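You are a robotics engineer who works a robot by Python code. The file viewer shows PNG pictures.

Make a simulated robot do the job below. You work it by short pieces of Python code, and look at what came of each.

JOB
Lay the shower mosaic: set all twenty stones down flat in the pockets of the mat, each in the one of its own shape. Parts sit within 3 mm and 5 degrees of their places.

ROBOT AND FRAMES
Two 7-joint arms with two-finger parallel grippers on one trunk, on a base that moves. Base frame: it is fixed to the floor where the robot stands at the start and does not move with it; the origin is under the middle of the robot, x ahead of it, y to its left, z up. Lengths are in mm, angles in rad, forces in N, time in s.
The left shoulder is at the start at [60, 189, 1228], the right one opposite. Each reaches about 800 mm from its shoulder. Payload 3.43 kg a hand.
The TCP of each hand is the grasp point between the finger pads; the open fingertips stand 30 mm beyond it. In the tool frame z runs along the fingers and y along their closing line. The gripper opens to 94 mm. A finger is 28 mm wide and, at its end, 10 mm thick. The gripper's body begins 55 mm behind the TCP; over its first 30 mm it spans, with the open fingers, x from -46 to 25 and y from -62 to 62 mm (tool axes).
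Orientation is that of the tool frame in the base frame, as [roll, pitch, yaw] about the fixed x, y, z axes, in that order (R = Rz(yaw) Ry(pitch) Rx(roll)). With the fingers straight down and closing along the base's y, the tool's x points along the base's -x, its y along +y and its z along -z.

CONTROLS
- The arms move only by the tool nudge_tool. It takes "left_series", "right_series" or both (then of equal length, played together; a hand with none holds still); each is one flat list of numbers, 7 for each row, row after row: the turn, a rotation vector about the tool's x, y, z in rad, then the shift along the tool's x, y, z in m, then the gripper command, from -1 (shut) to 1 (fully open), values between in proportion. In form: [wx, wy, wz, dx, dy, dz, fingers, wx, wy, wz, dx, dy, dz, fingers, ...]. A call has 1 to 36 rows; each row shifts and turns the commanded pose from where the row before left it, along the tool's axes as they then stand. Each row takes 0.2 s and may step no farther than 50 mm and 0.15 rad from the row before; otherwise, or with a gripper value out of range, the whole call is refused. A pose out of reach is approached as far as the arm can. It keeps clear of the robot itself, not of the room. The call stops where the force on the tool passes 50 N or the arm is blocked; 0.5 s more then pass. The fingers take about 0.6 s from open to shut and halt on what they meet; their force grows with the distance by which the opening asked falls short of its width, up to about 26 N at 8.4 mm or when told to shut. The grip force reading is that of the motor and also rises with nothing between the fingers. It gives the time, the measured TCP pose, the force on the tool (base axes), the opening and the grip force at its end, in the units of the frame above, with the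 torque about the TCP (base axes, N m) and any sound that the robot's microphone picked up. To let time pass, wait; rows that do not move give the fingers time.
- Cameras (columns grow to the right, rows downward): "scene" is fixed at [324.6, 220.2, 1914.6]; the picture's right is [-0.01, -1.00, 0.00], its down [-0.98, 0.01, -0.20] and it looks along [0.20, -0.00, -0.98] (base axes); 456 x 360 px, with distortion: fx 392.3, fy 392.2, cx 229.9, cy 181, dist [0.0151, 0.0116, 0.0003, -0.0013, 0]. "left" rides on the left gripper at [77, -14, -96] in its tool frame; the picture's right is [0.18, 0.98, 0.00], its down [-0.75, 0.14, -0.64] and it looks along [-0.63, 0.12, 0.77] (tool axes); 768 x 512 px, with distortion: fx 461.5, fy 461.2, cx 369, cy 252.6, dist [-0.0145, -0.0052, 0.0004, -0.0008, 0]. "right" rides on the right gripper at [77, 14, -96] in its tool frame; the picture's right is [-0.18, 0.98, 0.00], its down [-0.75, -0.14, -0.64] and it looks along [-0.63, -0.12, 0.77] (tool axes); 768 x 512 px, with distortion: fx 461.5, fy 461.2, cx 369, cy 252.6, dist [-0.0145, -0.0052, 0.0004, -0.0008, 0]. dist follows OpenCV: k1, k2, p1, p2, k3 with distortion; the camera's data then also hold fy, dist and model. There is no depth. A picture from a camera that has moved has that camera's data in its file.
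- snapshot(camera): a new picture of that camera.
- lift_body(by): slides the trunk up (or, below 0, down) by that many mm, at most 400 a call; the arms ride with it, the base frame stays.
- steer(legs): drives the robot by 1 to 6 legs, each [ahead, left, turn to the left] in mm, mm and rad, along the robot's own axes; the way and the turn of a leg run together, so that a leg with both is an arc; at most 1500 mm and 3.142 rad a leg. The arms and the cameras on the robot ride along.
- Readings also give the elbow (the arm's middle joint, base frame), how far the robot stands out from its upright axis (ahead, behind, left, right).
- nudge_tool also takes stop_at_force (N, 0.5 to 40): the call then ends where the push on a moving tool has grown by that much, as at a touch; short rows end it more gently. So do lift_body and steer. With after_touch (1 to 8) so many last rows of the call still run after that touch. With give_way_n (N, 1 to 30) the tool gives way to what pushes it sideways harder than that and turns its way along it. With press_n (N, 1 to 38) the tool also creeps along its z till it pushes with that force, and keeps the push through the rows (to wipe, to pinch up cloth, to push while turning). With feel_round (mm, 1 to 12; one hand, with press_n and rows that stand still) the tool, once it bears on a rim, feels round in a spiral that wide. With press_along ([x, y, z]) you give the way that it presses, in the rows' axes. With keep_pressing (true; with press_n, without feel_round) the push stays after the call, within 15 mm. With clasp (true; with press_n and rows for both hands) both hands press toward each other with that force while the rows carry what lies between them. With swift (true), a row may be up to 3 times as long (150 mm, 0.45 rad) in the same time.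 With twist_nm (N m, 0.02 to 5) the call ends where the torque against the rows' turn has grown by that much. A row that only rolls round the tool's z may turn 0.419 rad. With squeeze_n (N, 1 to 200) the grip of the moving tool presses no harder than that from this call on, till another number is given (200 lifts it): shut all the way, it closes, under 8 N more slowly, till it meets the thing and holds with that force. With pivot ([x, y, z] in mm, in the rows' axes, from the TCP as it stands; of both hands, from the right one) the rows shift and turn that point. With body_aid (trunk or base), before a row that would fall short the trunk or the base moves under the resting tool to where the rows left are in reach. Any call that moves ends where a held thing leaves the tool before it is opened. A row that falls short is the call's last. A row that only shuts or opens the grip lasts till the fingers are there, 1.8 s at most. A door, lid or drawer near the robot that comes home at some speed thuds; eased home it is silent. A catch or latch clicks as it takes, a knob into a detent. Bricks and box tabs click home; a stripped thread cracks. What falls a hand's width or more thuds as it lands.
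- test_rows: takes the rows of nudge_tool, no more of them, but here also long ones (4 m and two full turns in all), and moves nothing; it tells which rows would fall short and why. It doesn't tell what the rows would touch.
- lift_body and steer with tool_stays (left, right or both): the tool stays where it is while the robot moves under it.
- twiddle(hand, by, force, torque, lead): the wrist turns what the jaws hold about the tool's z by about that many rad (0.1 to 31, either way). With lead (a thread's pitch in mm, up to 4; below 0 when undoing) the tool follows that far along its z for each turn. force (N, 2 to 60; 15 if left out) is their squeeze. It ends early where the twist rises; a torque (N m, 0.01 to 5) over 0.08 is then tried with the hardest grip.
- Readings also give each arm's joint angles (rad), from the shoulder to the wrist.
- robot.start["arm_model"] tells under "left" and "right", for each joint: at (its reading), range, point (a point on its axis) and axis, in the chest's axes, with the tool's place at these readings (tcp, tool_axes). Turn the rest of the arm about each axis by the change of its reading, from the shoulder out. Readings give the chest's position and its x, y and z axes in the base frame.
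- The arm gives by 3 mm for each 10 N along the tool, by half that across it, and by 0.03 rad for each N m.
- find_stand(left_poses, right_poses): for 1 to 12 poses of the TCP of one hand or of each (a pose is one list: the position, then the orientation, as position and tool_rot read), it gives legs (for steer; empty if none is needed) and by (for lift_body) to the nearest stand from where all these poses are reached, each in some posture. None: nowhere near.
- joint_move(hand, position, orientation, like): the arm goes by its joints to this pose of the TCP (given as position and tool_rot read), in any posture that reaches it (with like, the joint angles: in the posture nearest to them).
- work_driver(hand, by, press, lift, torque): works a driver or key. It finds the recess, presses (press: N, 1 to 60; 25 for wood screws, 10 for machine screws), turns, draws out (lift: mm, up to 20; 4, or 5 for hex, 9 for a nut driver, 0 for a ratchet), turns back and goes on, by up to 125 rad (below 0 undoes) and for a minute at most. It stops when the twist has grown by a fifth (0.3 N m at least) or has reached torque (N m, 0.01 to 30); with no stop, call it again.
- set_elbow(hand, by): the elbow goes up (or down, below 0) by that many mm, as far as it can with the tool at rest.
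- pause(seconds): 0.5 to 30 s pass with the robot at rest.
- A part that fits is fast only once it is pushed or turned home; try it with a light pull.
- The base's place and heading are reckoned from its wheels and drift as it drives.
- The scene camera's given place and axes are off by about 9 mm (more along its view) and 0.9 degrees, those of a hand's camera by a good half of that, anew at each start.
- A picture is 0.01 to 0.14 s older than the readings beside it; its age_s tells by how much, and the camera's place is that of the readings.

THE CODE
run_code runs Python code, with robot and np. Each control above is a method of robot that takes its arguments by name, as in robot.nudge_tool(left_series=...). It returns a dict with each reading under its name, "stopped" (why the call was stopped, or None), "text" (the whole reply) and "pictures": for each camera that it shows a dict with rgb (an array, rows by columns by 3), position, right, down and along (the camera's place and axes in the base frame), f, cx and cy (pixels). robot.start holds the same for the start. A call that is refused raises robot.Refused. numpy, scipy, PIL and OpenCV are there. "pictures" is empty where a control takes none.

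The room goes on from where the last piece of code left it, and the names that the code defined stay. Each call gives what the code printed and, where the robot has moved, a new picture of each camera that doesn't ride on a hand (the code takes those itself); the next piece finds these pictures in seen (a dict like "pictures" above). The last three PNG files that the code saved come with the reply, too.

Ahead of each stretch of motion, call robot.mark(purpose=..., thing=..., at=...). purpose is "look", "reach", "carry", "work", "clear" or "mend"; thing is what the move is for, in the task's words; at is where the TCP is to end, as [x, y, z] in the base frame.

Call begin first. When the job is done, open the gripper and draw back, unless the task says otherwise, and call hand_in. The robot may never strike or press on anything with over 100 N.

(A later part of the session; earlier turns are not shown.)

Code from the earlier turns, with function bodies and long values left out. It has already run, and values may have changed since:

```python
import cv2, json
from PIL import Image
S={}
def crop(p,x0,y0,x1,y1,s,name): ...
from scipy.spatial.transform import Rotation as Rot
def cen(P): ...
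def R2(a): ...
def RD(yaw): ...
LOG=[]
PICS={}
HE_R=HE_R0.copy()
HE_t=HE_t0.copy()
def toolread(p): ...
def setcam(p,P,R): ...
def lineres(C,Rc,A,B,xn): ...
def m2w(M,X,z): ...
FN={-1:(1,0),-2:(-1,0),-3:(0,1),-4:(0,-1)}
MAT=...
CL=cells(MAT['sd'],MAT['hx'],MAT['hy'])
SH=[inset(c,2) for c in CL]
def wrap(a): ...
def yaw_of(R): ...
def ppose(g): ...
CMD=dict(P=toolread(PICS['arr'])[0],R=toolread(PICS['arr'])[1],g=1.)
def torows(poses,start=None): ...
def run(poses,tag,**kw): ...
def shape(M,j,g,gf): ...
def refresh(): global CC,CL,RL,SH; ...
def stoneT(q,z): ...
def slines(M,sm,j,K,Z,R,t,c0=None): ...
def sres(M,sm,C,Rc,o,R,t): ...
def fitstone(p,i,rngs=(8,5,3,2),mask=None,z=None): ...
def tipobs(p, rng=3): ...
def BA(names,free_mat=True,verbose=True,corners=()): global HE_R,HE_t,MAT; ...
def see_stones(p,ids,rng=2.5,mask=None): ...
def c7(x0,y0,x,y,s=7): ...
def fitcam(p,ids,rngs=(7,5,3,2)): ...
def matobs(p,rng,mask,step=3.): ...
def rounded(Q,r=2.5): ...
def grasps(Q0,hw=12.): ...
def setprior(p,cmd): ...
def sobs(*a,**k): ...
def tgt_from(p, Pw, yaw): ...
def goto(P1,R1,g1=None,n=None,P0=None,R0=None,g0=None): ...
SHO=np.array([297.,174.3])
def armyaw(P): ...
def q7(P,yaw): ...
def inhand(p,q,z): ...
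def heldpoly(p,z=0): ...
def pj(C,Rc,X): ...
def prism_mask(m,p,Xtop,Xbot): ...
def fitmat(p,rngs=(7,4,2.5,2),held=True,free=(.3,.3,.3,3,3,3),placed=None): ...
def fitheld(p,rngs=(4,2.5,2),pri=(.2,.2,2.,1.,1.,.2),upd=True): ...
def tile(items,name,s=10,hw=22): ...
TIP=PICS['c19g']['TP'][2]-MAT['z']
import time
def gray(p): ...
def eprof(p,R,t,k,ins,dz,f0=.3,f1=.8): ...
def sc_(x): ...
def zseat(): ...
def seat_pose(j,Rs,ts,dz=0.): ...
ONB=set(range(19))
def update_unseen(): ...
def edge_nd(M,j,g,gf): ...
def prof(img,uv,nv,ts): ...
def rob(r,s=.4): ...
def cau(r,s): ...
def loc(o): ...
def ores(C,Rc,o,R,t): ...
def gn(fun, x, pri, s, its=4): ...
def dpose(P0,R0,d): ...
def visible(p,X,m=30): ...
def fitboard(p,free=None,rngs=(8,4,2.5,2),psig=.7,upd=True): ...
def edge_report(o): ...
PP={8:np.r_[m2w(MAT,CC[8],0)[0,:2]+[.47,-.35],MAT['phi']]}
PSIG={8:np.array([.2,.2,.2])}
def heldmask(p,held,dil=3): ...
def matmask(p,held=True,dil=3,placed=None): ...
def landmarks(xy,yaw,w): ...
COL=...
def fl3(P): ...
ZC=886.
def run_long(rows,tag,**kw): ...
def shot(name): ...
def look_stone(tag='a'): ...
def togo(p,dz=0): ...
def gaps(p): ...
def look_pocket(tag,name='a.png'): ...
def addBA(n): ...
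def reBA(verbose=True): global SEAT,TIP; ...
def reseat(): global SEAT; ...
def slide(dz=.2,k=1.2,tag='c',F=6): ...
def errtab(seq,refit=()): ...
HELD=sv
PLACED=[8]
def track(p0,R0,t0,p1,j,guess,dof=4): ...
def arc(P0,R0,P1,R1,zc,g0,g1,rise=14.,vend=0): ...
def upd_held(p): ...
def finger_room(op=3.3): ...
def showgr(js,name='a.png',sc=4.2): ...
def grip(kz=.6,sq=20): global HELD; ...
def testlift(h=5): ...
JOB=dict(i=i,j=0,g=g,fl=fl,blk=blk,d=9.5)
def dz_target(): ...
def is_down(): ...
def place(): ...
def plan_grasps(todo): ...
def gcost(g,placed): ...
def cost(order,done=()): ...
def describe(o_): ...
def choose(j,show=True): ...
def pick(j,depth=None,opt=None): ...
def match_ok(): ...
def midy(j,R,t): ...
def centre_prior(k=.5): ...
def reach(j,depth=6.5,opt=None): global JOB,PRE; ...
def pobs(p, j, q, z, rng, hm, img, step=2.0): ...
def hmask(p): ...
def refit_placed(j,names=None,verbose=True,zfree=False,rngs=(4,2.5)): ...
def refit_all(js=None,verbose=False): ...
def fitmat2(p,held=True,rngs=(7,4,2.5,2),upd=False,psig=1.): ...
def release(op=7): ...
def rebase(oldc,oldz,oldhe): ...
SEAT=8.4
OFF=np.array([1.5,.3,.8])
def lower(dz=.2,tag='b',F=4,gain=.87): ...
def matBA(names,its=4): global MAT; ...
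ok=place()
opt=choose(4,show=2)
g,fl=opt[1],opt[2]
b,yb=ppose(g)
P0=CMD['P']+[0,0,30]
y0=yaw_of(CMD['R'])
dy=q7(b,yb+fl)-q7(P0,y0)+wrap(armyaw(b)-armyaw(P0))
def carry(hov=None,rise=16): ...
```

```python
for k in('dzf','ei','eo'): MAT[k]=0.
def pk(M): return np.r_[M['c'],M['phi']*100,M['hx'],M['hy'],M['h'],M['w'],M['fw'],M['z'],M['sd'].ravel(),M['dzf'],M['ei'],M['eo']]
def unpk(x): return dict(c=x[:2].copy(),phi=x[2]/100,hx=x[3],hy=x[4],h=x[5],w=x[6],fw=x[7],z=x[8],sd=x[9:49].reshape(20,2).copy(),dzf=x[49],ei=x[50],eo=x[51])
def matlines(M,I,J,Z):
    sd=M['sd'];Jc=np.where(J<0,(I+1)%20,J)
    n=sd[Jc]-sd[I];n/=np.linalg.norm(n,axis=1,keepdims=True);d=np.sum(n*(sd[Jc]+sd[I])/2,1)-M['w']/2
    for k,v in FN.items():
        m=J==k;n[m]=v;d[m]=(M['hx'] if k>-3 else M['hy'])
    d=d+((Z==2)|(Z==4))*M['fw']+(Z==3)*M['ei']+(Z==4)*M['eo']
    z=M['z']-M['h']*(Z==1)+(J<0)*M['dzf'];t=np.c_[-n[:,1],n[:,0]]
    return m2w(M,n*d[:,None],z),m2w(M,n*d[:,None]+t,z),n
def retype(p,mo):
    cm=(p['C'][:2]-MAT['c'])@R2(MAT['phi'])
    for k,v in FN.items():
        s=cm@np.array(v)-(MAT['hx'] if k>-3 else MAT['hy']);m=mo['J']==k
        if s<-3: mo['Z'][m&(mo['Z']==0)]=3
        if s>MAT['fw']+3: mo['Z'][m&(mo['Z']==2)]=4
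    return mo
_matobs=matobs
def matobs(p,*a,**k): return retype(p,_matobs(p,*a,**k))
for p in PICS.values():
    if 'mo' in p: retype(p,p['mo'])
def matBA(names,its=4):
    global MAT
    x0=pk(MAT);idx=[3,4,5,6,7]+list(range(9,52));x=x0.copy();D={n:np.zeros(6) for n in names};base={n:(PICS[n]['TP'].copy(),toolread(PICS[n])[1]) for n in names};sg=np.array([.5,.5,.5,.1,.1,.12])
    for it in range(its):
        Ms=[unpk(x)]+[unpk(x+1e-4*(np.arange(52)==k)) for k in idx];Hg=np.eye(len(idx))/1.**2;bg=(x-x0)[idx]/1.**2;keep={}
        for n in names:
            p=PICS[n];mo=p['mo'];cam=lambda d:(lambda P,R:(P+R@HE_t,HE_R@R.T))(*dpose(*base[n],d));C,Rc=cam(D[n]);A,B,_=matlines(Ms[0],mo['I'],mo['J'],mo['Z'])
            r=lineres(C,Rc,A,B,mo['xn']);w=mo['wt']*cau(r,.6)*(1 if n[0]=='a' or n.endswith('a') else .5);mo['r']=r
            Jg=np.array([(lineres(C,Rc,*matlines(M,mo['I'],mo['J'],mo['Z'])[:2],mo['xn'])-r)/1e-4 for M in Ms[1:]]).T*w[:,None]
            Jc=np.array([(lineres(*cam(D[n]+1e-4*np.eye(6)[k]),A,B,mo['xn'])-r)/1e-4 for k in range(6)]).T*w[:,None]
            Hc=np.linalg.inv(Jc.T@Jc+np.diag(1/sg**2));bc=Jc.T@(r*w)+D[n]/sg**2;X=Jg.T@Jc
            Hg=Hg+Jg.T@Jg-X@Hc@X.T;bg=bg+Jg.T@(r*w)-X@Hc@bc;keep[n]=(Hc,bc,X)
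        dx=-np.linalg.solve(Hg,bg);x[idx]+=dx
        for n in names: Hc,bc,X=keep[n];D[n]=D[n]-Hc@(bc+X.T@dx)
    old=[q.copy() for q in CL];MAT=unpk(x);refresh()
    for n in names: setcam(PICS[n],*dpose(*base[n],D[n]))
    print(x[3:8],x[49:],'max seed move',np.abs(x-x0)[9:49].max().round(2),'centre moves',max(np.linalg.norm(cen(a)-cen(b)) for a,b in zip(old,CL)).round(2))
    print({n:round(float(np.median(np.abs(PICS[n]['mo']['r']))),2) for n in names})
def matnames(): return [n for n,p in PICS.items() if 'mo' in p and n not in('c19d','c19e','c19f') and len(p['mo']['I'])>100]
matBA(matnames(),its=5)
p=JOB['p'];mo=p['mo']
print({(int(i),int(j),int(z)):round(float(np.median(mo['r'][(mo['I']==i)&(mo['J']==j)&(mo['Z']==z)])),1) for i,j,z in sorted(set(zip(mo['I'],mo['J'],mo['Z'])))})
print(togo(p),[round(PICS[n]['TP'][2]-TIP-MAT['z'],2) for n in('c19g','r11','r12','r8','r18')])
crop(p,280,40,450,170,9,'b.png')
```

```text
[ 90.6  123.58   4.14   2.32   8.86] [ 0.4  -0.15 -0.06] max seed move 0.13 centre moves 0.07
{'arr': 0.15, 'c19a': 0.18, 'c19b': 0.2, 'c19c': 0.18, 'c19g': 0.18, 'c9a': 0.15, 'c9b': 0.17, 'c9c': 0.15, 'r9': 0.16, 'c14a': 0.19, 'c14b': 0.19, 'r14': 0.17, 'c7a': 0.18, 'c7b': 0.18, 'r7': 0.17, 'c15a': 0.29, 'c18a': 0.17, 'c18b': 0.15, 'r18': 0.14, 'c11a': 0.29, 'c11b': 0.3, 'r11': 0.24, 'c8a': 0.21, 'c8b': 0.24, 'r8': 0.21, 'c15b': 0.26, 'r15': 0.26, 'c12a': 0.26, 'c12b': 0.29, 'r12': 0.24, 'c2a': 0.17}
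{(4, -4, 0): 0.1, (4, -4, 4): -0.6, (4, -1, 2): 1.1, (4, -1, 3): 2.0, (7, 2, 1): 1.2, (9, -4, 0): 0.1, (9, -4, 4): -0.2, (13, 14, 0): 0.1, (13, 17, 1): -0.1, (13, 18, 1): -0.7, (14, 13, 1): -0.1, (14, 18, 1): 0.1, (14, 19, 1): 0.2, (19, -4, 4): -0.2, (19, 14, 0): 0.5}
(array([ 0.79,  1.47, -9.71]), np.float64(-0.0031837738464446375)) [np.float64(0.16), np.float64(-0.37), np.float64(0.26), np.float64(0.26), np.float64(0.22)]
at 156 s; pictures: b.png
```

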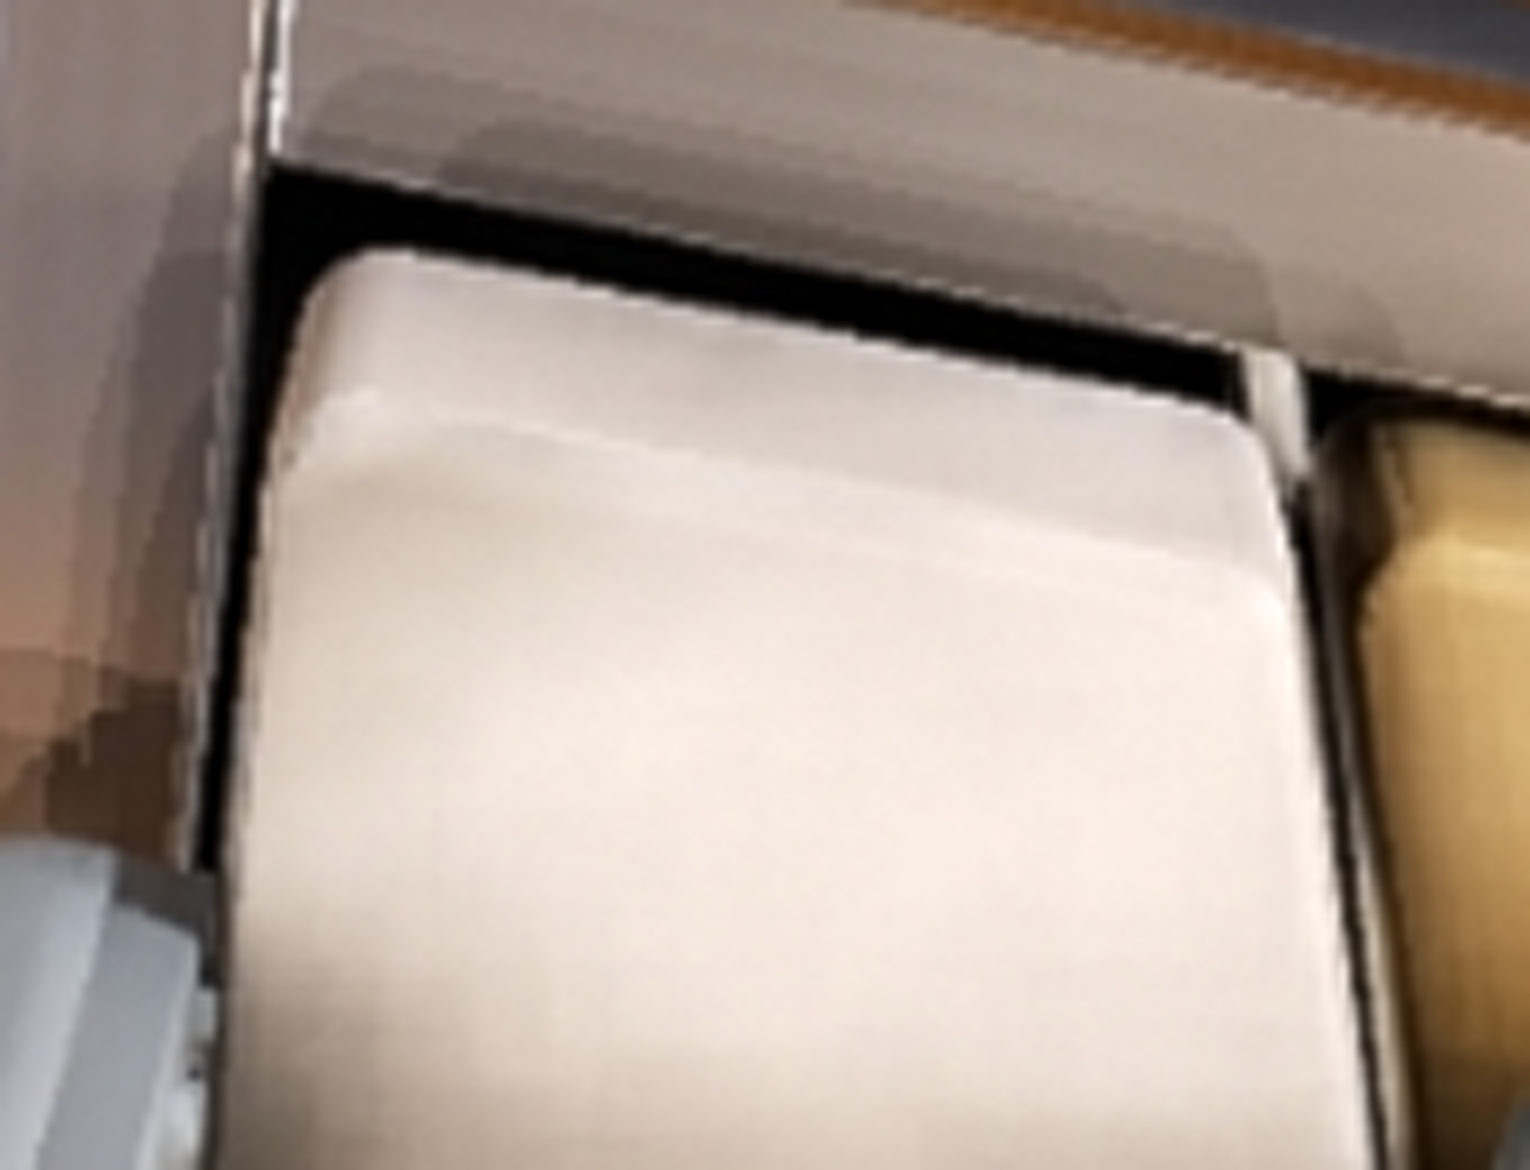

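```python
SHR=[rounded(q) for q in SH];refit_all()
def align(tag,tips=9.9,gain=.9):
    p=JOB['p'];e,ey=togo(p);P0=CMD['P'].copy();R1=RD(yaw_of(CMD['R'])+ey)
    dz=tips-(p['TP'][2]-TIP-MAT['z']);P1=P0+np.r_[e[:2]*gain,dz if abs(dz)>.4 else 0]
    r=run([(P1,R1,-1.)]*3,f"align{HELD['i']}")
    return look_pocket(tag,'b.png')
align('b');
```

```text
align2 t 157.3 stop None P [777.5, -87.1, 860.0] rot [3.138, 0.002, -1.399] F [-0.6, 0.1, -0.6] w 44.6 gf 25.8
    ["left joints allow a turn about the tool's z of: [5.236, -0.698]"]
   mat n=203 med=0.39 sd=[0.25 0.12 0.26] stones={8: (4, 1.3), 19: (10, 1.6), 9: (22, 1.3), 17: (10, 0.4), 18: (40, 0.4), 3: (20, 0.2)} tool-cmd [ 1.12 -0.83  1.4 ]
   held check (109, 168, 0.14, array([ 0.08, -0.25, -0.34,  0.63,  0.9 ,  0.04]))
   to go [ 0.11 -0.5  -9.63] yaw -0.20 gaps [1.65 1.11 0.35 0.55 1.01] tips over ribs 11.41
at 157 s; pictures: scene, b.png
```

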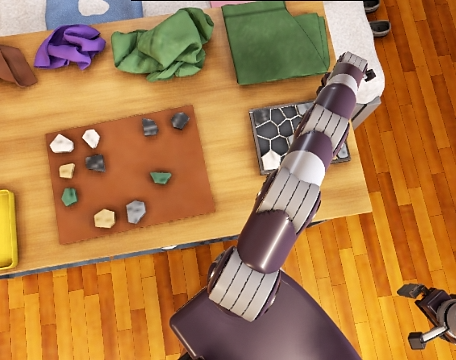

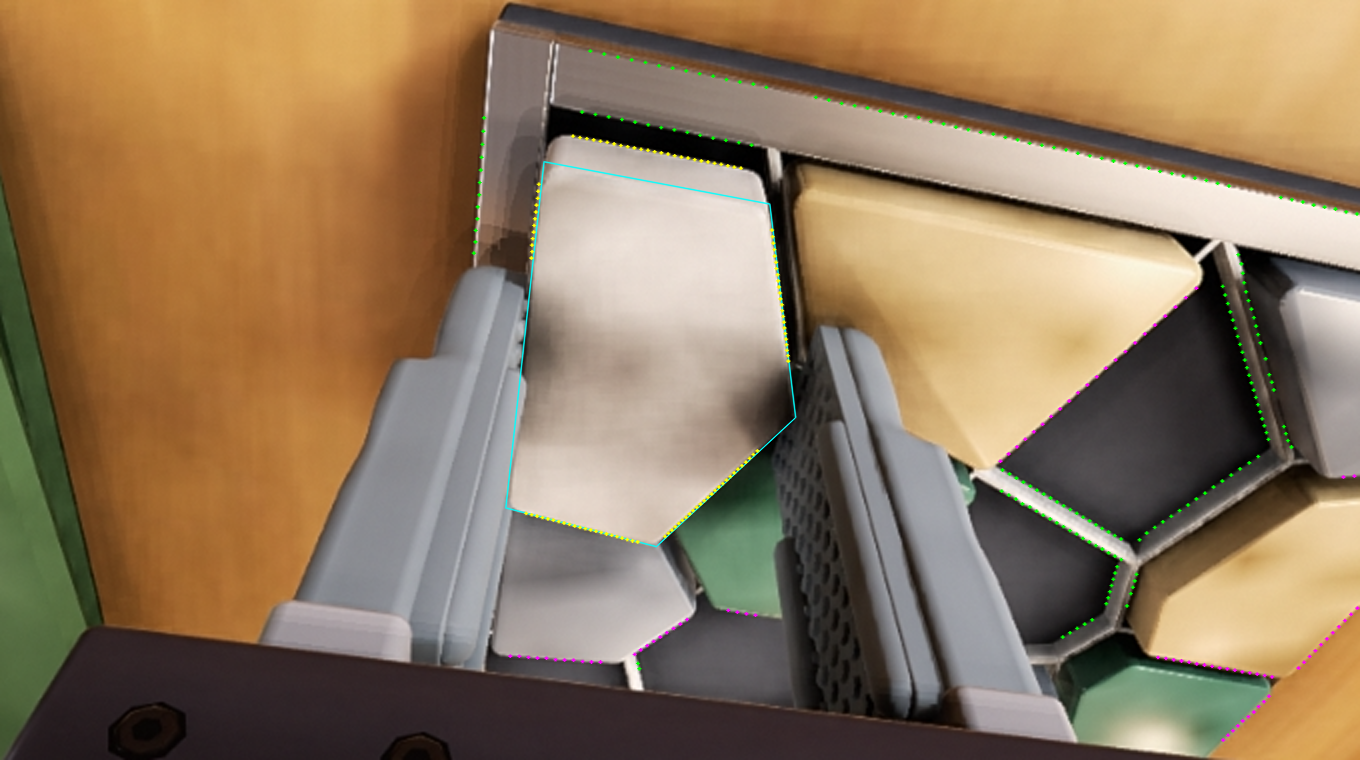

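```python
p=JOB['p'];p['prior']=(p['TP'].copy(),p['prior'][1]);print(fitmat2(p,rngs=(3,2.5,2,2)),togo(p),np.degrees(Rot.from_matrix(p['TR']@p['prior'][1].T).as_rotvec()))
align('c',gain=.8);
```

```text
mat n=191 med=0.26 sd=[0.25 0.12 0.27] stones={8: (4, 1.5), 19: (10, 1.6), 9: (22, 1.0), 17: (10, 0.5), 18: (39, 0.4), 3: (20, 0.4)} (array([-0.25, -0.4 , -9.93]), np.float64(-0.0034821287432027503)) [-0.   -0.01  0.01]
align2 t 158.1 stop None P [778.5, -87.4, 857.0] rot [3.14, -0.001, -1.406] F [-0.5, 0.6, 0.6] w 44.6 gf 25.6
    ["left joints allow a turn about the tool's z of: [5.236, -0.698]"]
   mat n=199 med=0.45 sd=[0.24 0.12 0.26] stones={8: (4, 1.2), 19: (9, 2.0), 17: (9, 0.4), 18: (38, 0.4), 3: (11, 0.1)} tool-cmd [ 0.83 -0.38  1.36]
   held check (110, 168, 0.11, array([-0.06, -0.18, -0.04,  0.65,  0.45,  0.22]))
   to go [ 0.54 -0.58 -7.79] yaw 0.22 gaps [1.73 1.49 0.3  0.21 0.64] tips over ribs 9.56
at 158 s; pictures: scene, b.png
```

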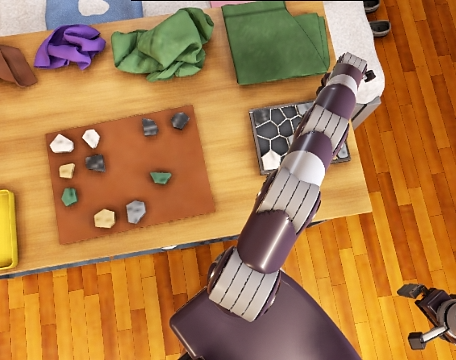

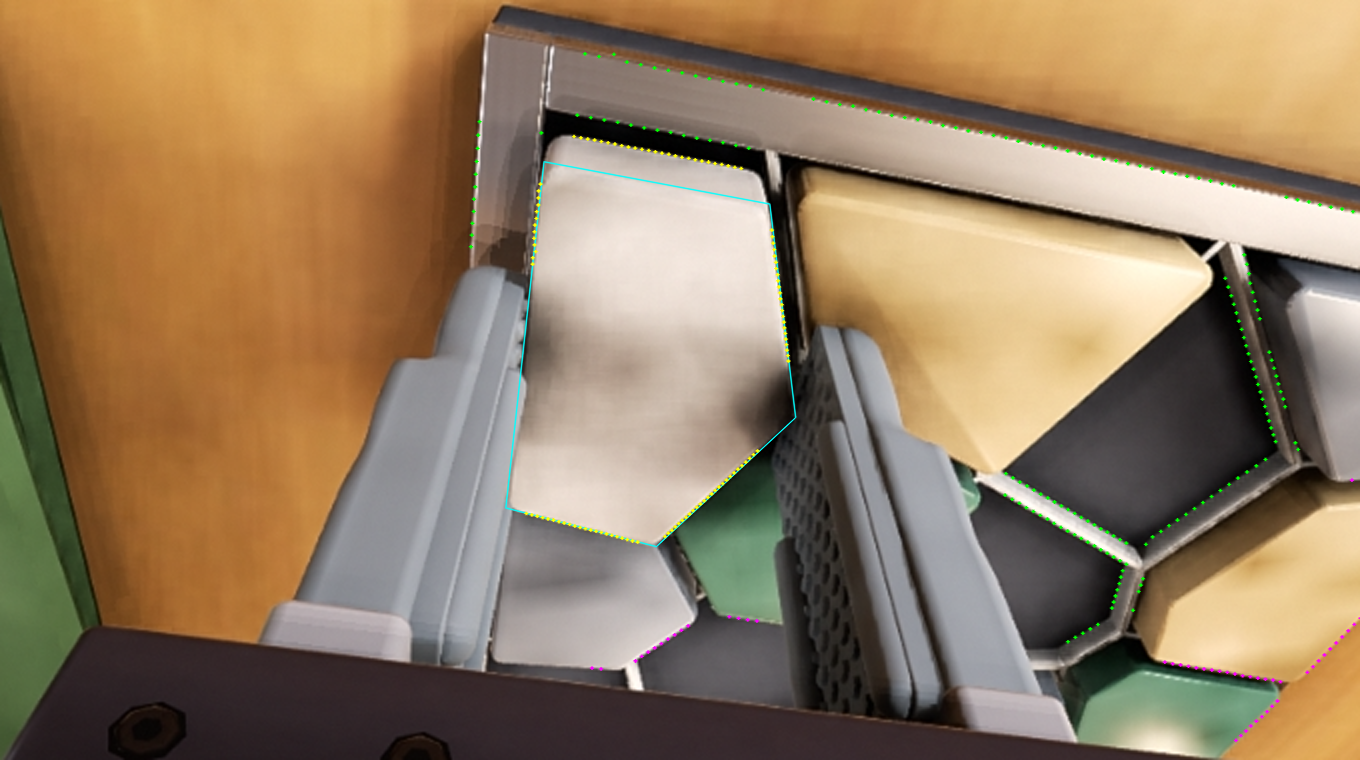

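```python
def mrep(p):
    mo=p['mo'];return {f'{i},{j},{z}':(round(float(np.median(mo['r'][m])),1),int(m.sum())) for i,j,z in sorted(set(zip(mo['I'],mo['J'],mo['Z']))) for m in [(mo['I']==i)&(mo['J']==j)&(mo['Z']==z)]}
for n in ['c2a','c2b','c2c']:
    p=PICS[n];print(n,p['TP'],LOG[-1]['left_contact_force'] if n=='c2c' else '',mrep(p))
    out={}
    for j in PLACED:
        o=pobs(p,j,PP[j],zseat(),5,hmask(p),p['rgb'].astype(np.float32)) if visible(p,m2w(MAT,SH[j],zseat()),0) else None
        if o: o['r']=ores(p['C'],p['Rc'],o,*stoneT(PP[j],zseat()));out[j]=edge_report(o)
    print('   ',out)
def ortho(p,z,x0,x1,y0,y1,s=8):
    gx,gy=np.meshgrid(np.arange(x1,x0,-1/s),np.arange(y1,y0,-1/s),indexing='ij');uv=pj(p['C'],p['Rc'],m2w(MAT,np.c_[gx.ravel(),gy.ravel()],z)).astype(np.float32)
    return cv2.remap(p['rgb'],uv[:,0].reshape(gx.shape),uv[:,1].reshape(gx.shape),cv2.INTER_CUBIC)
ims=[ortho(PICS[n],zseat(),-70,105,-138,-70,6) for n in['c2a','c2b','c2c']]
for im in ims:
    for j in (9,19,18): 
        X=((SH[j]-CC[j])@R2(PP[j][2]).T+PP[j][:2]-MAT['c'])@R2(MAT['phi']);cv2.polylines(im,[(np.c_[-70-X[:,1],105-X[:,0]]*6*16).astype(np.int32)],True,(0,255,255),1,cv2.LINE_AA,4)
Image.fromarray(np.hstack(ims)).save('a.png')
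```

```text
c2a [778.43 -90.91 861.14]  {'4,-4,0': (0.1, 14), '4,-4,4': (-0.6, 14), '4,-1,2': (1.1, 6), '4,-1,3': (2.0, 1), '7,2,1': (1.2, 1), '9,-4,0': (0.1, 22), '9,-4,4': (-0.2, 35), '13,14,0': (0.1, 17), '13,17,1': (-0.1, 4), '13,18,1': (-0.7, 7), '14,13,1': (-0.1, 19), '14,18,1': (0.1, 15), '14,19,1': (0.2, 22), '19,-4,4': (-0.2, 17), '19,14,0': (0.5, 5)}
    {8: {'2': (1.7, 5)}, 19: {'2': (2.0, 11)}, 9: {'3': (1.7, 22)}, 17: {'2': (0.6, 9)}, 18: {'2': (2.5, 16), '3': (1.0, 25)}, 3: {'1': (1.0, 7), '2': (-0.2, 9)}}
c2b [779.48 -89.06 861.36]  {'4,-4,0': (0.4, 14), '4,-4,4': (-0.4, 14), '4,-1,2': (0.9, 3), '7,2,1': (0.9, 2), '9,-4,4': (0.0, 35), '13,14,0': (0.3, 19), '13,17,1': (-0.3, 5), '13,18,1': (-0.8, 7), '14,13,1': (-0.3, 19), '14,18,1': (-0.2, 15), '14,19,1': (0.2, 22), '19,-4,4': (0.1, 16), '19,14,0': (0.7, 20)}
    {8: {'2': (1.5, 4)}, 19: {'2': (1.7, 10)}, 9: {'3': (1.3, 22)}, 17: {'2': (0.3, 10)}, 18: {'2': (2.2, 16), '3': (0.6, 24)}, 3: {'1': (0.9, 11), '2': (-0.3, 9)}}
c2c [778.62 -88.84 859.21] [-0.5, 0.6, 0.6] {'4,-4,0': (0.1, 14), '4,-4,4': (-0.8, 14), '4,-1,2': (1.2, 11), '4,-1,3': (0.5, 1), '9,-4,4': (-0.5, 35), '13,14,0': (0.4, 19), '13,17,1': (-0.2, 5), '13,18,1': (-0.5, 7), '14,13,1': (-0.4, 19), '14,18,1': (0.2, 15), '14,19,1': (0.5, 22), '18,13,0': (0.3, 4), '19,-4,4': (-0.5, 15), '19,14,0': (0.4, 18)}
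    {8: {'2': (1.2, 4)}, 19: {'2': (2.1, 9)}, 9: {'3': (3.7, 22)}, 17: {'2': (0.1, 9)}, 18: {'2': (2.1, 16), '3': (0.6, 22)}, 3: {'1': (0.7, 3), '2': (0.1, 9)}}
at 158 s; pictures: a.png
```

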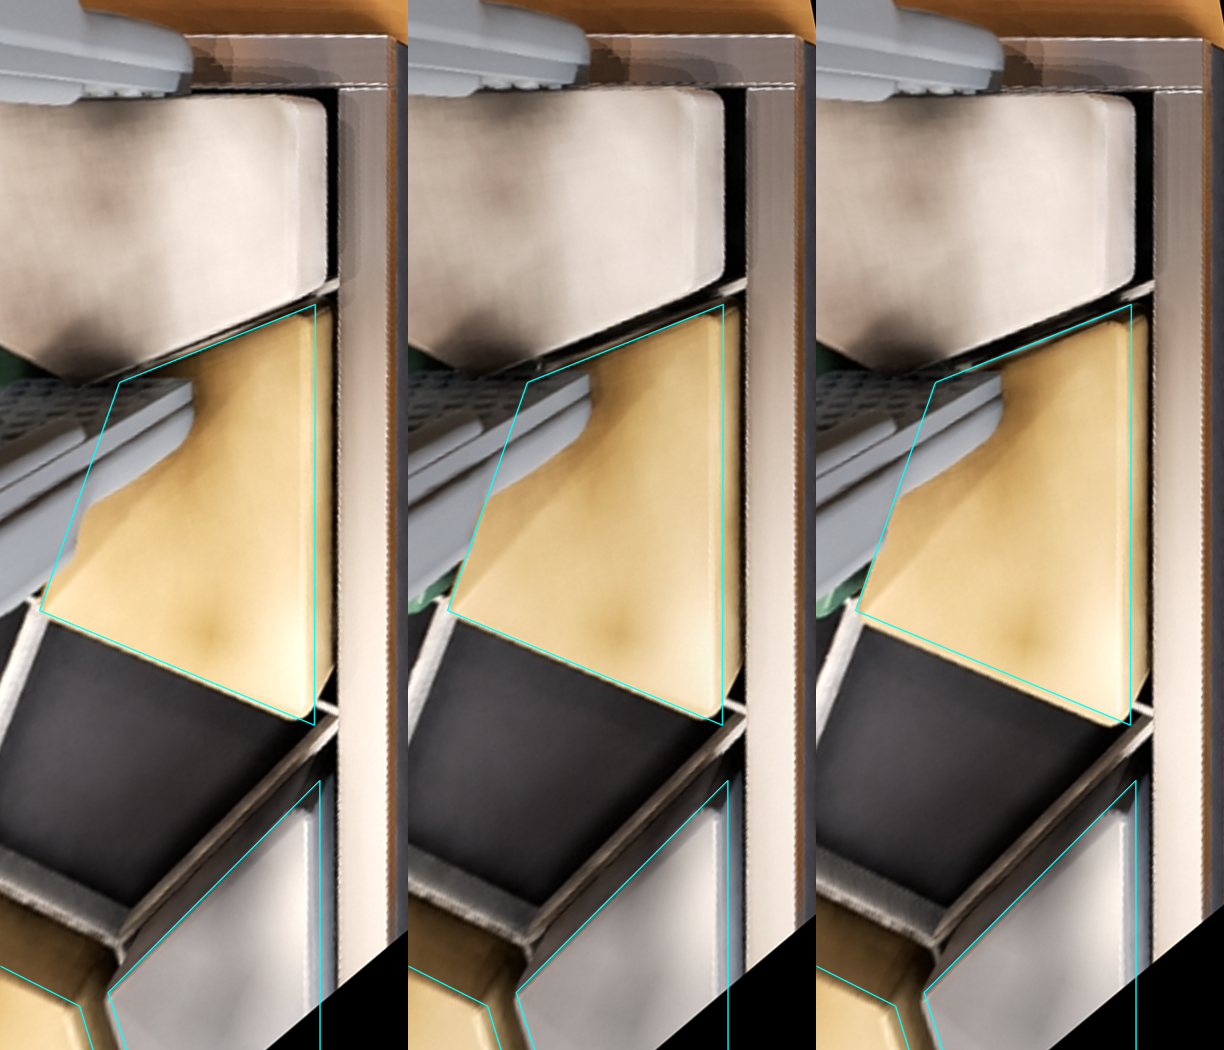

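```python
EPOCH={12:'c11b',9:'c2c'}   # use only pictures from this one on (stone was nudged there)
def stoneBA(names=None,rngs=(4,2.5),verbose=True,fitseat=True):
    global SEAT
    allp=list(PICS);names=names or [n for n,p in PICS.items() if p.get('placed') and 'mo' in p];js=list(PLACED);ng=3*len(js)+1
    c0=np.concatenate([np.r_[m2w(MAT,CC[j],0)[0,:2],MAT['phi']*30] for j in js]+[[SEAT]]);x=np.concatenate([np.r_[PP[j][:2],(MAT['phi']+wrap(PP[j][2]-MAT['phi']))*30] for j in js]+[[SEAT]])
    sgg=np.r_[np.full(ng-1,.6),1. if fitseat else .001];sg=np.array([.7,.7,.7,.1,.1,.12])
    base={n:(PICS[n]['TP'].copy(),toolread(PICS[n])[1]) for n in names};D={n:np.r_[0,0,0,100*Rot.from_matrix(PICS[n]['TR']@base[n][1].T).as_rotvec()] for n in names}
    def T(x,a): return stoneT(x[3*a:3*a+3]/[1,1,30],MAT['z']+x[-1])
    for rng in rngs:
        O={}
        for n in names:
            p=PICS[n];img=p['rgb'].astype(np.float32);O[n]=[]
            for a,j in enumerate(js):
                if j not in p['placed'] or allp.index(n)<allp.index(EPOCH.get(j,'start')) or not visible(p,m2w(MAT,SH[j],zseat()),0): continue
                o=pobs(p,j,x[3*a:3*a+3]/[1,1,30],MAT['z']+x[-1],rng,hmask(p),img)
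                if o: O[n].append((a,o))
        for it in range(3):
            Hg=np.diag(1/sgg**2);bg=(x-c0)/sgg**2;keep={}
            for n in names:
                p=PICS[n];mo=p['mo'];A,B,_=matlines(MAT,mo['I'],mo['J'],mo['Z'])
                def f(d):
                    P,R=dpose(*base[n],d);C=P+R@HE_t;Rc=HE_R@R.T;return np.concatenate([lineres(C,Rc,A,B,mo['xn'])]+[ores(C,Rc,o,*T(x,a)) for a,o in O[n]]),C,Rc
                r,C,Rc=f(D[n]);w=np.concatenate([mo['wt']]+[o['wt']*.5 for a,o in O[n]])*cau(r,.8)*.7;Jg=np.zeros((len(r),ng));k=len(mo['I']);mo['r']=r[:k]
                for a,o in O[n]:
                    m=len(o['K']);o['r']=r[k:k+m]
                    for c in (3*a,3*a+1,3*a+2,ng-1):
                        y=x.copy();y[c]+=1e-4;Jg[k:k+m,c]=(ores(C,Rc,o,*T(y,a))-o['r'])/1e-4
                    k+=m
                Jg*=w[:,None];Jc=np.array([(f(D[n]+1e-4*np.eye(6)[k])[0]-r)/1e-4 for k in range(6)]).T*w[:,None]
                Hc=np.linalg.inv(Jc.T@Jc+np.diag(1/sg**2));bc=Jc.T@(r*w)+D[n]/sg**2;X=Jg.T@Jc
                Hg=Hg+Jg.T@Jg-X@Hc@X.T;bg=bg+Jg.T@(r*w)-X@Hc@bc;keep[n]=(Hc,bc,X)
            dx=-np.linalg.solve(Hg,bg);x+=dx
            for n in names: Hc,bc,X=keep[n];D[n]=D[n]-Hc@(bc+X.T@dx);setcam(PICS[n],*dpose(*base[n],D[n]))
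    sd=np.sqrt(np.diag(np.linalg.inv(Hg)));SEAT=x[-1]
    for a,j in enumerate(js):
        PP[j]=x[3*a:3*a+3]/[1,1,30];PSIG[j]=np.clip(sd[3*a:3*a+3]*1.3,.15,.6);rr=[o['r'] for n in names for b,o in O[n] if b==a]
        if verbose: print(f' P{j}',(x-c0)[3*a:3*a+3],'sd',sd[3*a:3*a+3],'views',len(rr),'med %.2f'%(np.median(np.abs(np.concatenate(rr))) if rr else 0))
    for n in names: PICS[n]['po']={js[a]:o for a,o in O[n]}
    print('SEAT %.2f +- %.2f'%(SEAT,sd[-1]))
t0=time.time();stoneBA();print(time.time()-t0)
for n in ['c2a','c2b','c2c']:
    p=PICS[n];print(n,togo(p),'tips %.2f'%(p['TP'][2]-TIP-MAT['z']),gaps(p),{j:edge_report(o) for j,o in p['po'].items()})
```

```text
P8 [ 0.24 -0.16 -0.2 ] sd [0.15 0.11 0.24] views 12 med 0.18
 P12 [-0.12 -0.15 -0.  ] sd [0.13 0.15 0.28] views 5 med 0.14
 P19 [ 0.53 -0.24  0.05] sd [0.18 0.14 0.19] views 11 med 0.16
 P9 [-0.25  0.06 -0.13] sd [0.31 0.59 0.43] views 1 med 0.13
 P0 [ 0.08  0.26 -0.02] sd [0.29 0.56 0.47] views 4 med 1.37
 P17 [-0.07 -0.33 -0.04] sd [0.15 0.23 0.26] views 10 med 0.14
 P18 [-0.92  0.55 -0.12] sd [0.19 0.23 0.3 ] views 4 med 0.22
 P3 [-0.16 -0.29  0.04] sd [0.26 0.34 0.53] views 4 med 0.23
 P15 [ 0.35 -0.07 -0.1 ] sd [0.39 0.31 0.5 ] views 1 med 0.27
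SEAT 8.97 +- 0.09
1.2396173477172852
c2a (array([ 0.87,  1.45, -9.08]), np.float64(-0.003230292307909721)) tips 11.43 [-0.15  2.19  2.3   0.44 -0.65] {8: {'2': (0.1, 5)}, 19: {'2': (0.1, 11)}, 17: {'2': (-0.2, 8)}, 18: {'2': (0.4, 16), '3': (0.1, 25)}, 3: {'1': (-0.1, 1), '2': (-0.4, 9)}}
c2b (array([-0.17, -0.38, -9.49]), np.float64(-0.0033664992601041277)) tips 11.85 [1.49 0.85 0.48 0.86 1.2 ] {8: {'2': (0.3, 4)}, 19: {'2': (0.2, 10)}, 17: {'2': (0.1, 9)}, 18: {'2': (0.3, 16), '3': (0.3, 24)}, 3: {'1': (0.1, 11), '2': (-0.1, 9)}}
c2c (array([ 0.34, -0.51, -7.47]), np.float64(0.0035175376781801937)) tips 9.82 [1.63 1.31 0.38 0.42 0.78] {8: {'2': (0.0, 4)}, 19: {'2': (0.3, 9)}, 9: {'3': (0.1, 22)}, 17: {'2': (-0.5, 9)}, 18: {'2': (0.3, 16), '3': (0.1, 23)}, 3: {'2': (-0.1, 9)}}
at 158 s; pictures: none, as the robot has not moved
```

```python
ok=release();print(ok)
```

```text
rel2 t 159.0 stop None P [777.8, -88.3, 857.4] rot [3.14, -0.001, -1.404] F [0.2, 0.0, 1.0] w 51.6 gf 0.0
    ["left joints allow a turn about the tool's z of: [5.236, -0.698]"]
   mat n=181 med=0.34 sd=[0.2  0.12 0.25] stones={8: (6, 0.1), 19: (9, 0.1), 9: (21, 0.1), 17: (8, 0.4), 18: (39, 0.1), 3: (9, 0.1), 4: (26, 0.1)} tool-cmd [ 1.68 -0.72  1.52]
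   stone moved [ 0.52 -0.83 -6.73 -0.02] corr {0: 0.94, 1: 0.49, 2: 0.99, 3: 0.99, 4: 0.95} top over seat 0.74 off centre [ 0.18 -0.33] turn -0.2
True
at 159 s; pictures: scene, c.png
```

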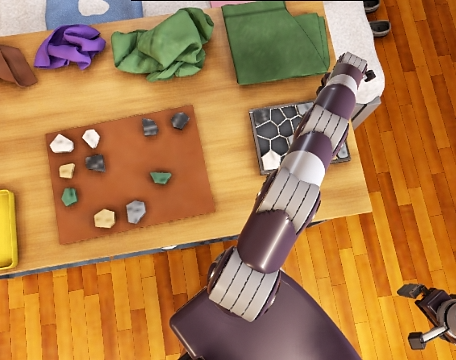

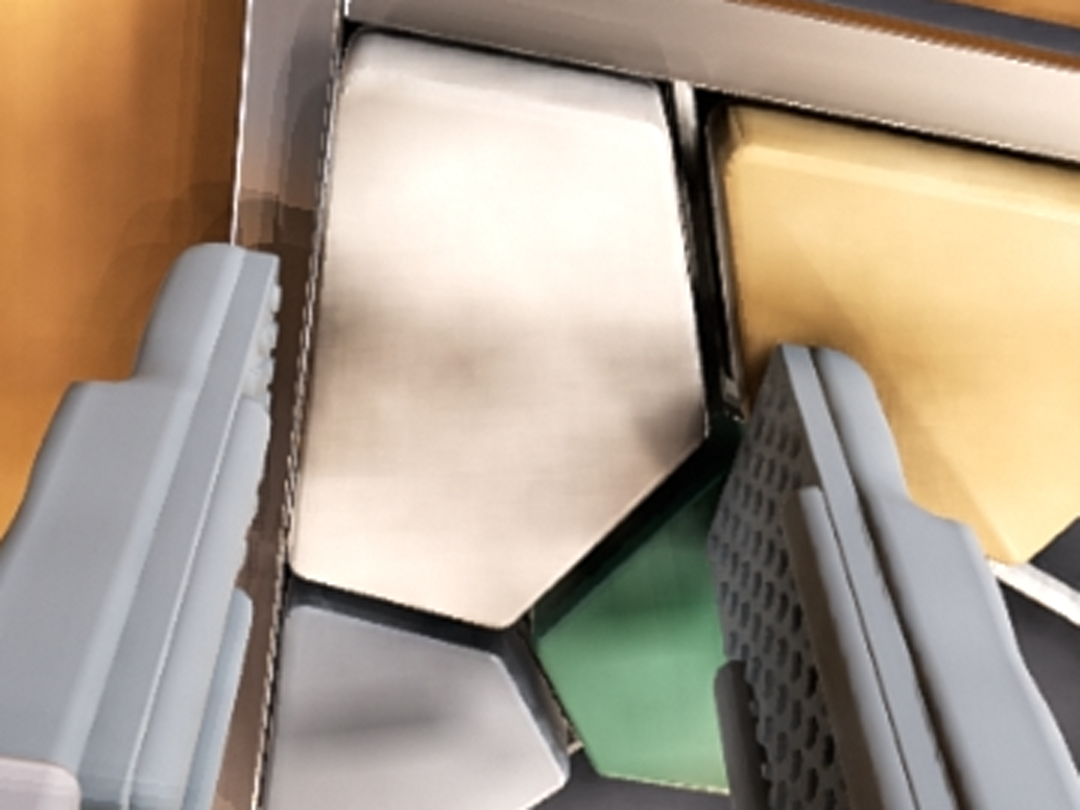

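```python
EPOCH[9]='r2'
def carry(hov=None,rise=16):
    i,j=HELD['i'],HELD['j'];dep=TIP-HELD['t'][2];fr=finger_room()
    hov=hov or (max(9.2,dep+3.5) if fr else 9.2)
    Pt,Rt=seat_pose(j,HELD['R'],HELD['t'],hov)
    robot.mark(purpose='carry',thing=f'{COL[i]} stone to its pocket',at=fl3(Pt-[0,0,hov]+[0,0,(dep+1.3)*any(v<.3 for v in fr.values())]))
    ONB.discard(i)
    r=run_long(arc(CMD['P'],CMD['R'],Pt-OFF,RD(yaw_of(Rt)),ZC,-1.,-1.,rise=rise,vend=2),f'carry{i}')
    assert not r['stopped']
    p=look_pocket('a');upd_held(p);print('   mid',centre_prior(.35),'finger room',finger_room(),'to go',togo(p)[0]);return p
OFF=np.array([1.7,-.3,.8])
opt=choose(14,show=3)
if pick(14,depth=6.5,opt=opt):
    Image.open('a.png').save('c.png');carry()
```

```text
P14 S6 c=4.65 k=3 s=-6.0 xc=0.2 mg=6 w=48.0 blk=True clr=17 q7=-0.77,1.89 turn=1.60,1.15 lm=49
  P14 S6 c=4.86 k=0 s=6.0 xc=-0.2 mg=6 w=48.0 blk=True clr=16 q7=-0.71,1.95 turn=1.54,1.15 lm=37
  P14 S6 c=4.95 k=3 s=-3.0 xc=3.2 mg=6 w=48.2 blk=True clr=17 q7=-0.77,1.90 turn=1.60,1.15 lm=45
  P14 S6 c=5.13 k=3 s=-9.0 xc=-2.8 mg=6 w=47.8 blk=True clr=17 q7=-0.77,1.89 turn=1.60,1.15 lm=40
reach6 t 164.7 stop None P [615.4, 581.9, 844.7] rot [-3.137, 0.002, -3.001] F [0.3, 1.3, 0.3] w 61.8 gf 0.0
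    ["left joints allow a turn about the tool's z of: [2.094, -3.665]"]
  tool-cmd [ 0.24  0.97 -1.2 ] sd [0.19 0.18 0.22] stone moved [ 0.21 -0.13  0.05] edges {'1': (0.4, 31), '3': (0.2, 26), '4': (0.3, 18), '5f': (-0.2, 27)}
  grasp err (tool) [ 0.12 -0.59 -0.9 ] yaw -0.1 {1: (47, 0.2), 5: (71, 0.3), 6: (102, 0.3)}
grip6 t 165.8 stop None P [614.5, 581.5, 844.5] rot [-3.135, 0.002, -3.001] F [0.9, 0.3, 0.0] w 47.6 gf 26.4
    ["left joints allow a turn about the tool's z of: [2.094, -3.665]"]
  tool-cmd [ 0.09  0.87 -0.87] sd [0.22 0.23 0.25] stone moved [ 0.17 -0.48 -0.24] edges {'1': (0.2, 10), '3': (0.2, 25), '5f': (0.4, 28)}
  depth 6.52 w expected 48.0 in hand [ 5.8  -2.15 25.74] free fit (98, 158, 0.1, array([ 0.16,  0.18, -0.45, -1.66,  0.9 , -0.94]))
carry6 t 168.5 stop stopped in row 12 (left hand): the held thing left the tool; the commanded pose is now the measured one P [642.7, 307.5, 886.5] rot [3.134, 0.002, -2.536] F [-0.1, 0.6, -0.1] w 0.1 gf 15.7
    ["left joints allow a turn about the tool's z of: [3.316, -2.618]", 'stopped in row 12 (left hand): the held thing left the tool; the commanded pose is now the measured one']
Traceback (most recent call last):
  File "code81", line 15, in <module>
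    Image.open('a.png').save('c.png');carry()
                                      ~~~~~^^
  File "code81", line 10, in carry
    assert not r['stopped']
           ^^^^^^^^^^^^^^^^
AssertionError
at 169 s; pictures: scene, a.png, b.png, c.png
```

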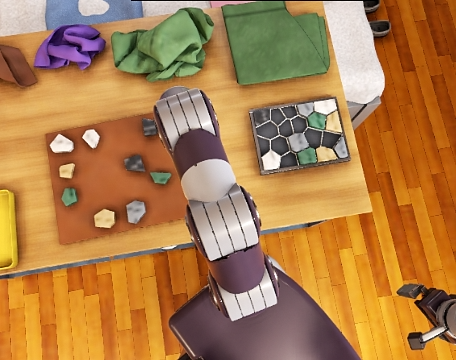

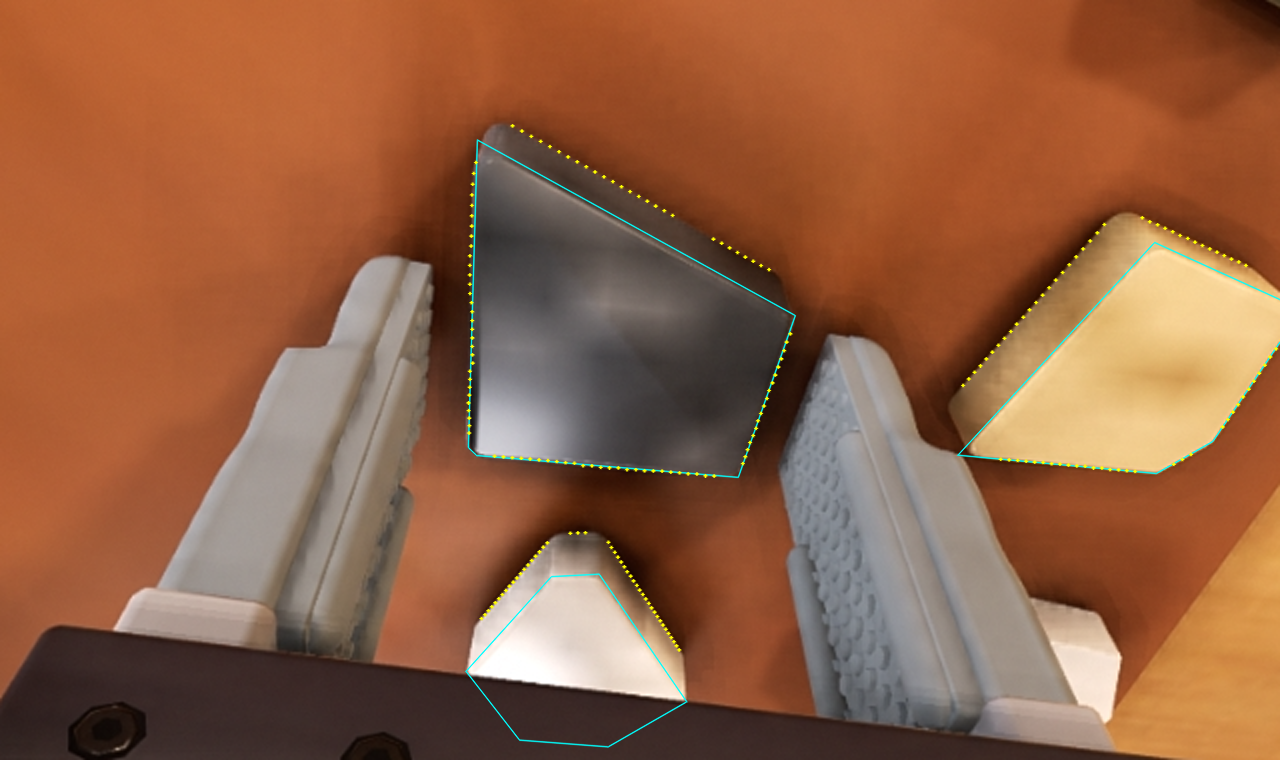

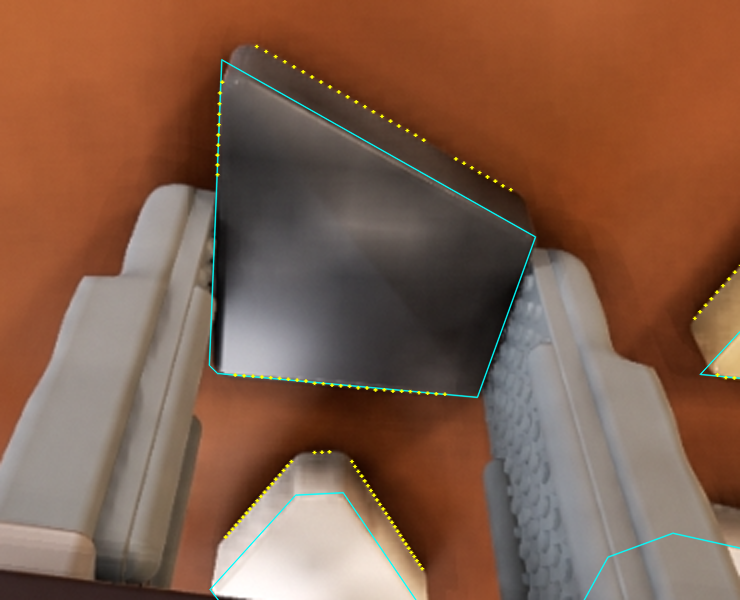

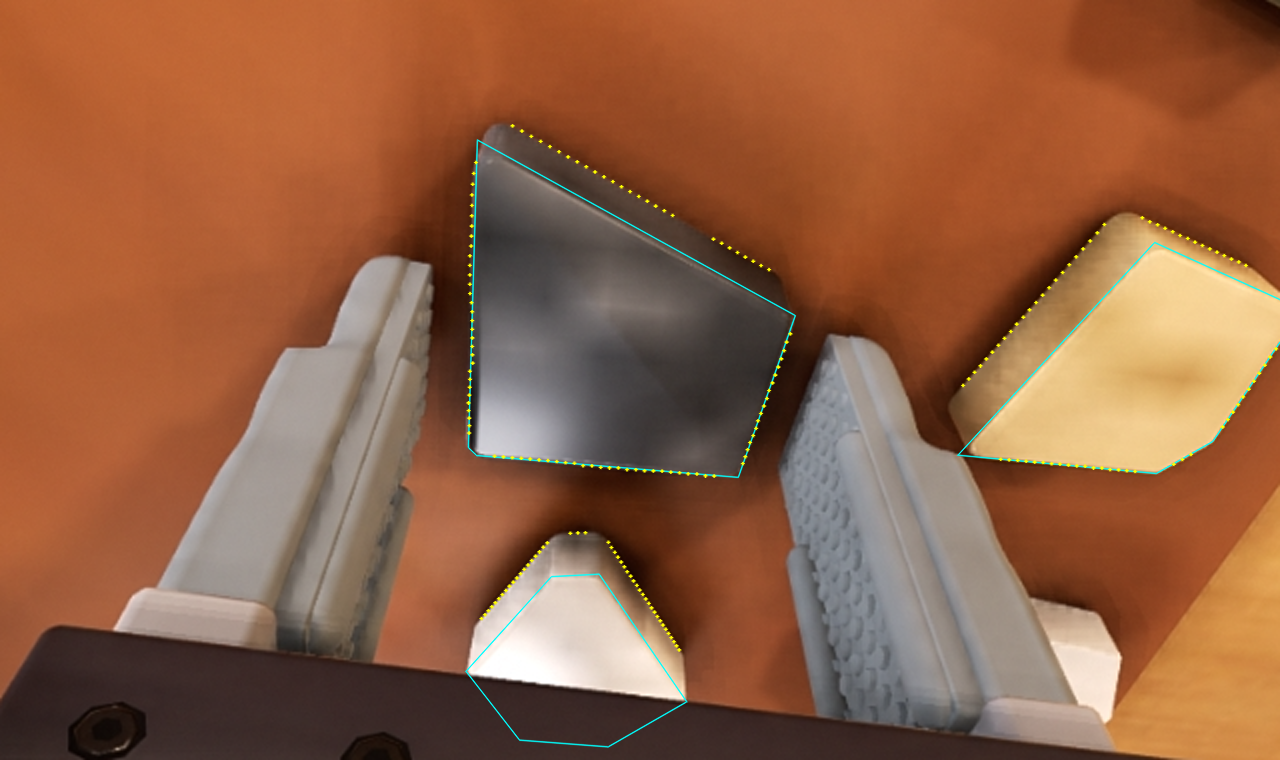

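```python
import inspect, time, cv2
from PIL import Image
r=robot.snapshot(camera='scene')
print(r['text'])
im=r['pictures']['scene']['rgb']
print(S.keys())
old=S['scene']['rgb']
z=lambda a: cv2.resize(a[100:260,40:260],None,fx=5,fy=5,interpolation=cv2.INTER_CUBIC)
Image.fromarray(z(im)).save('a.png'); Image.fromarray(z(old)).save('b.png')
r2=robot.snapshot(camera='left')
Image.fromarray(r2['pictures']['left']['rgb']).save('c.png')
```

```text
taken
dict_keys(['scene', 'left', 'right'])
at 169 s; pictures: a.png, b.png, c.png
```

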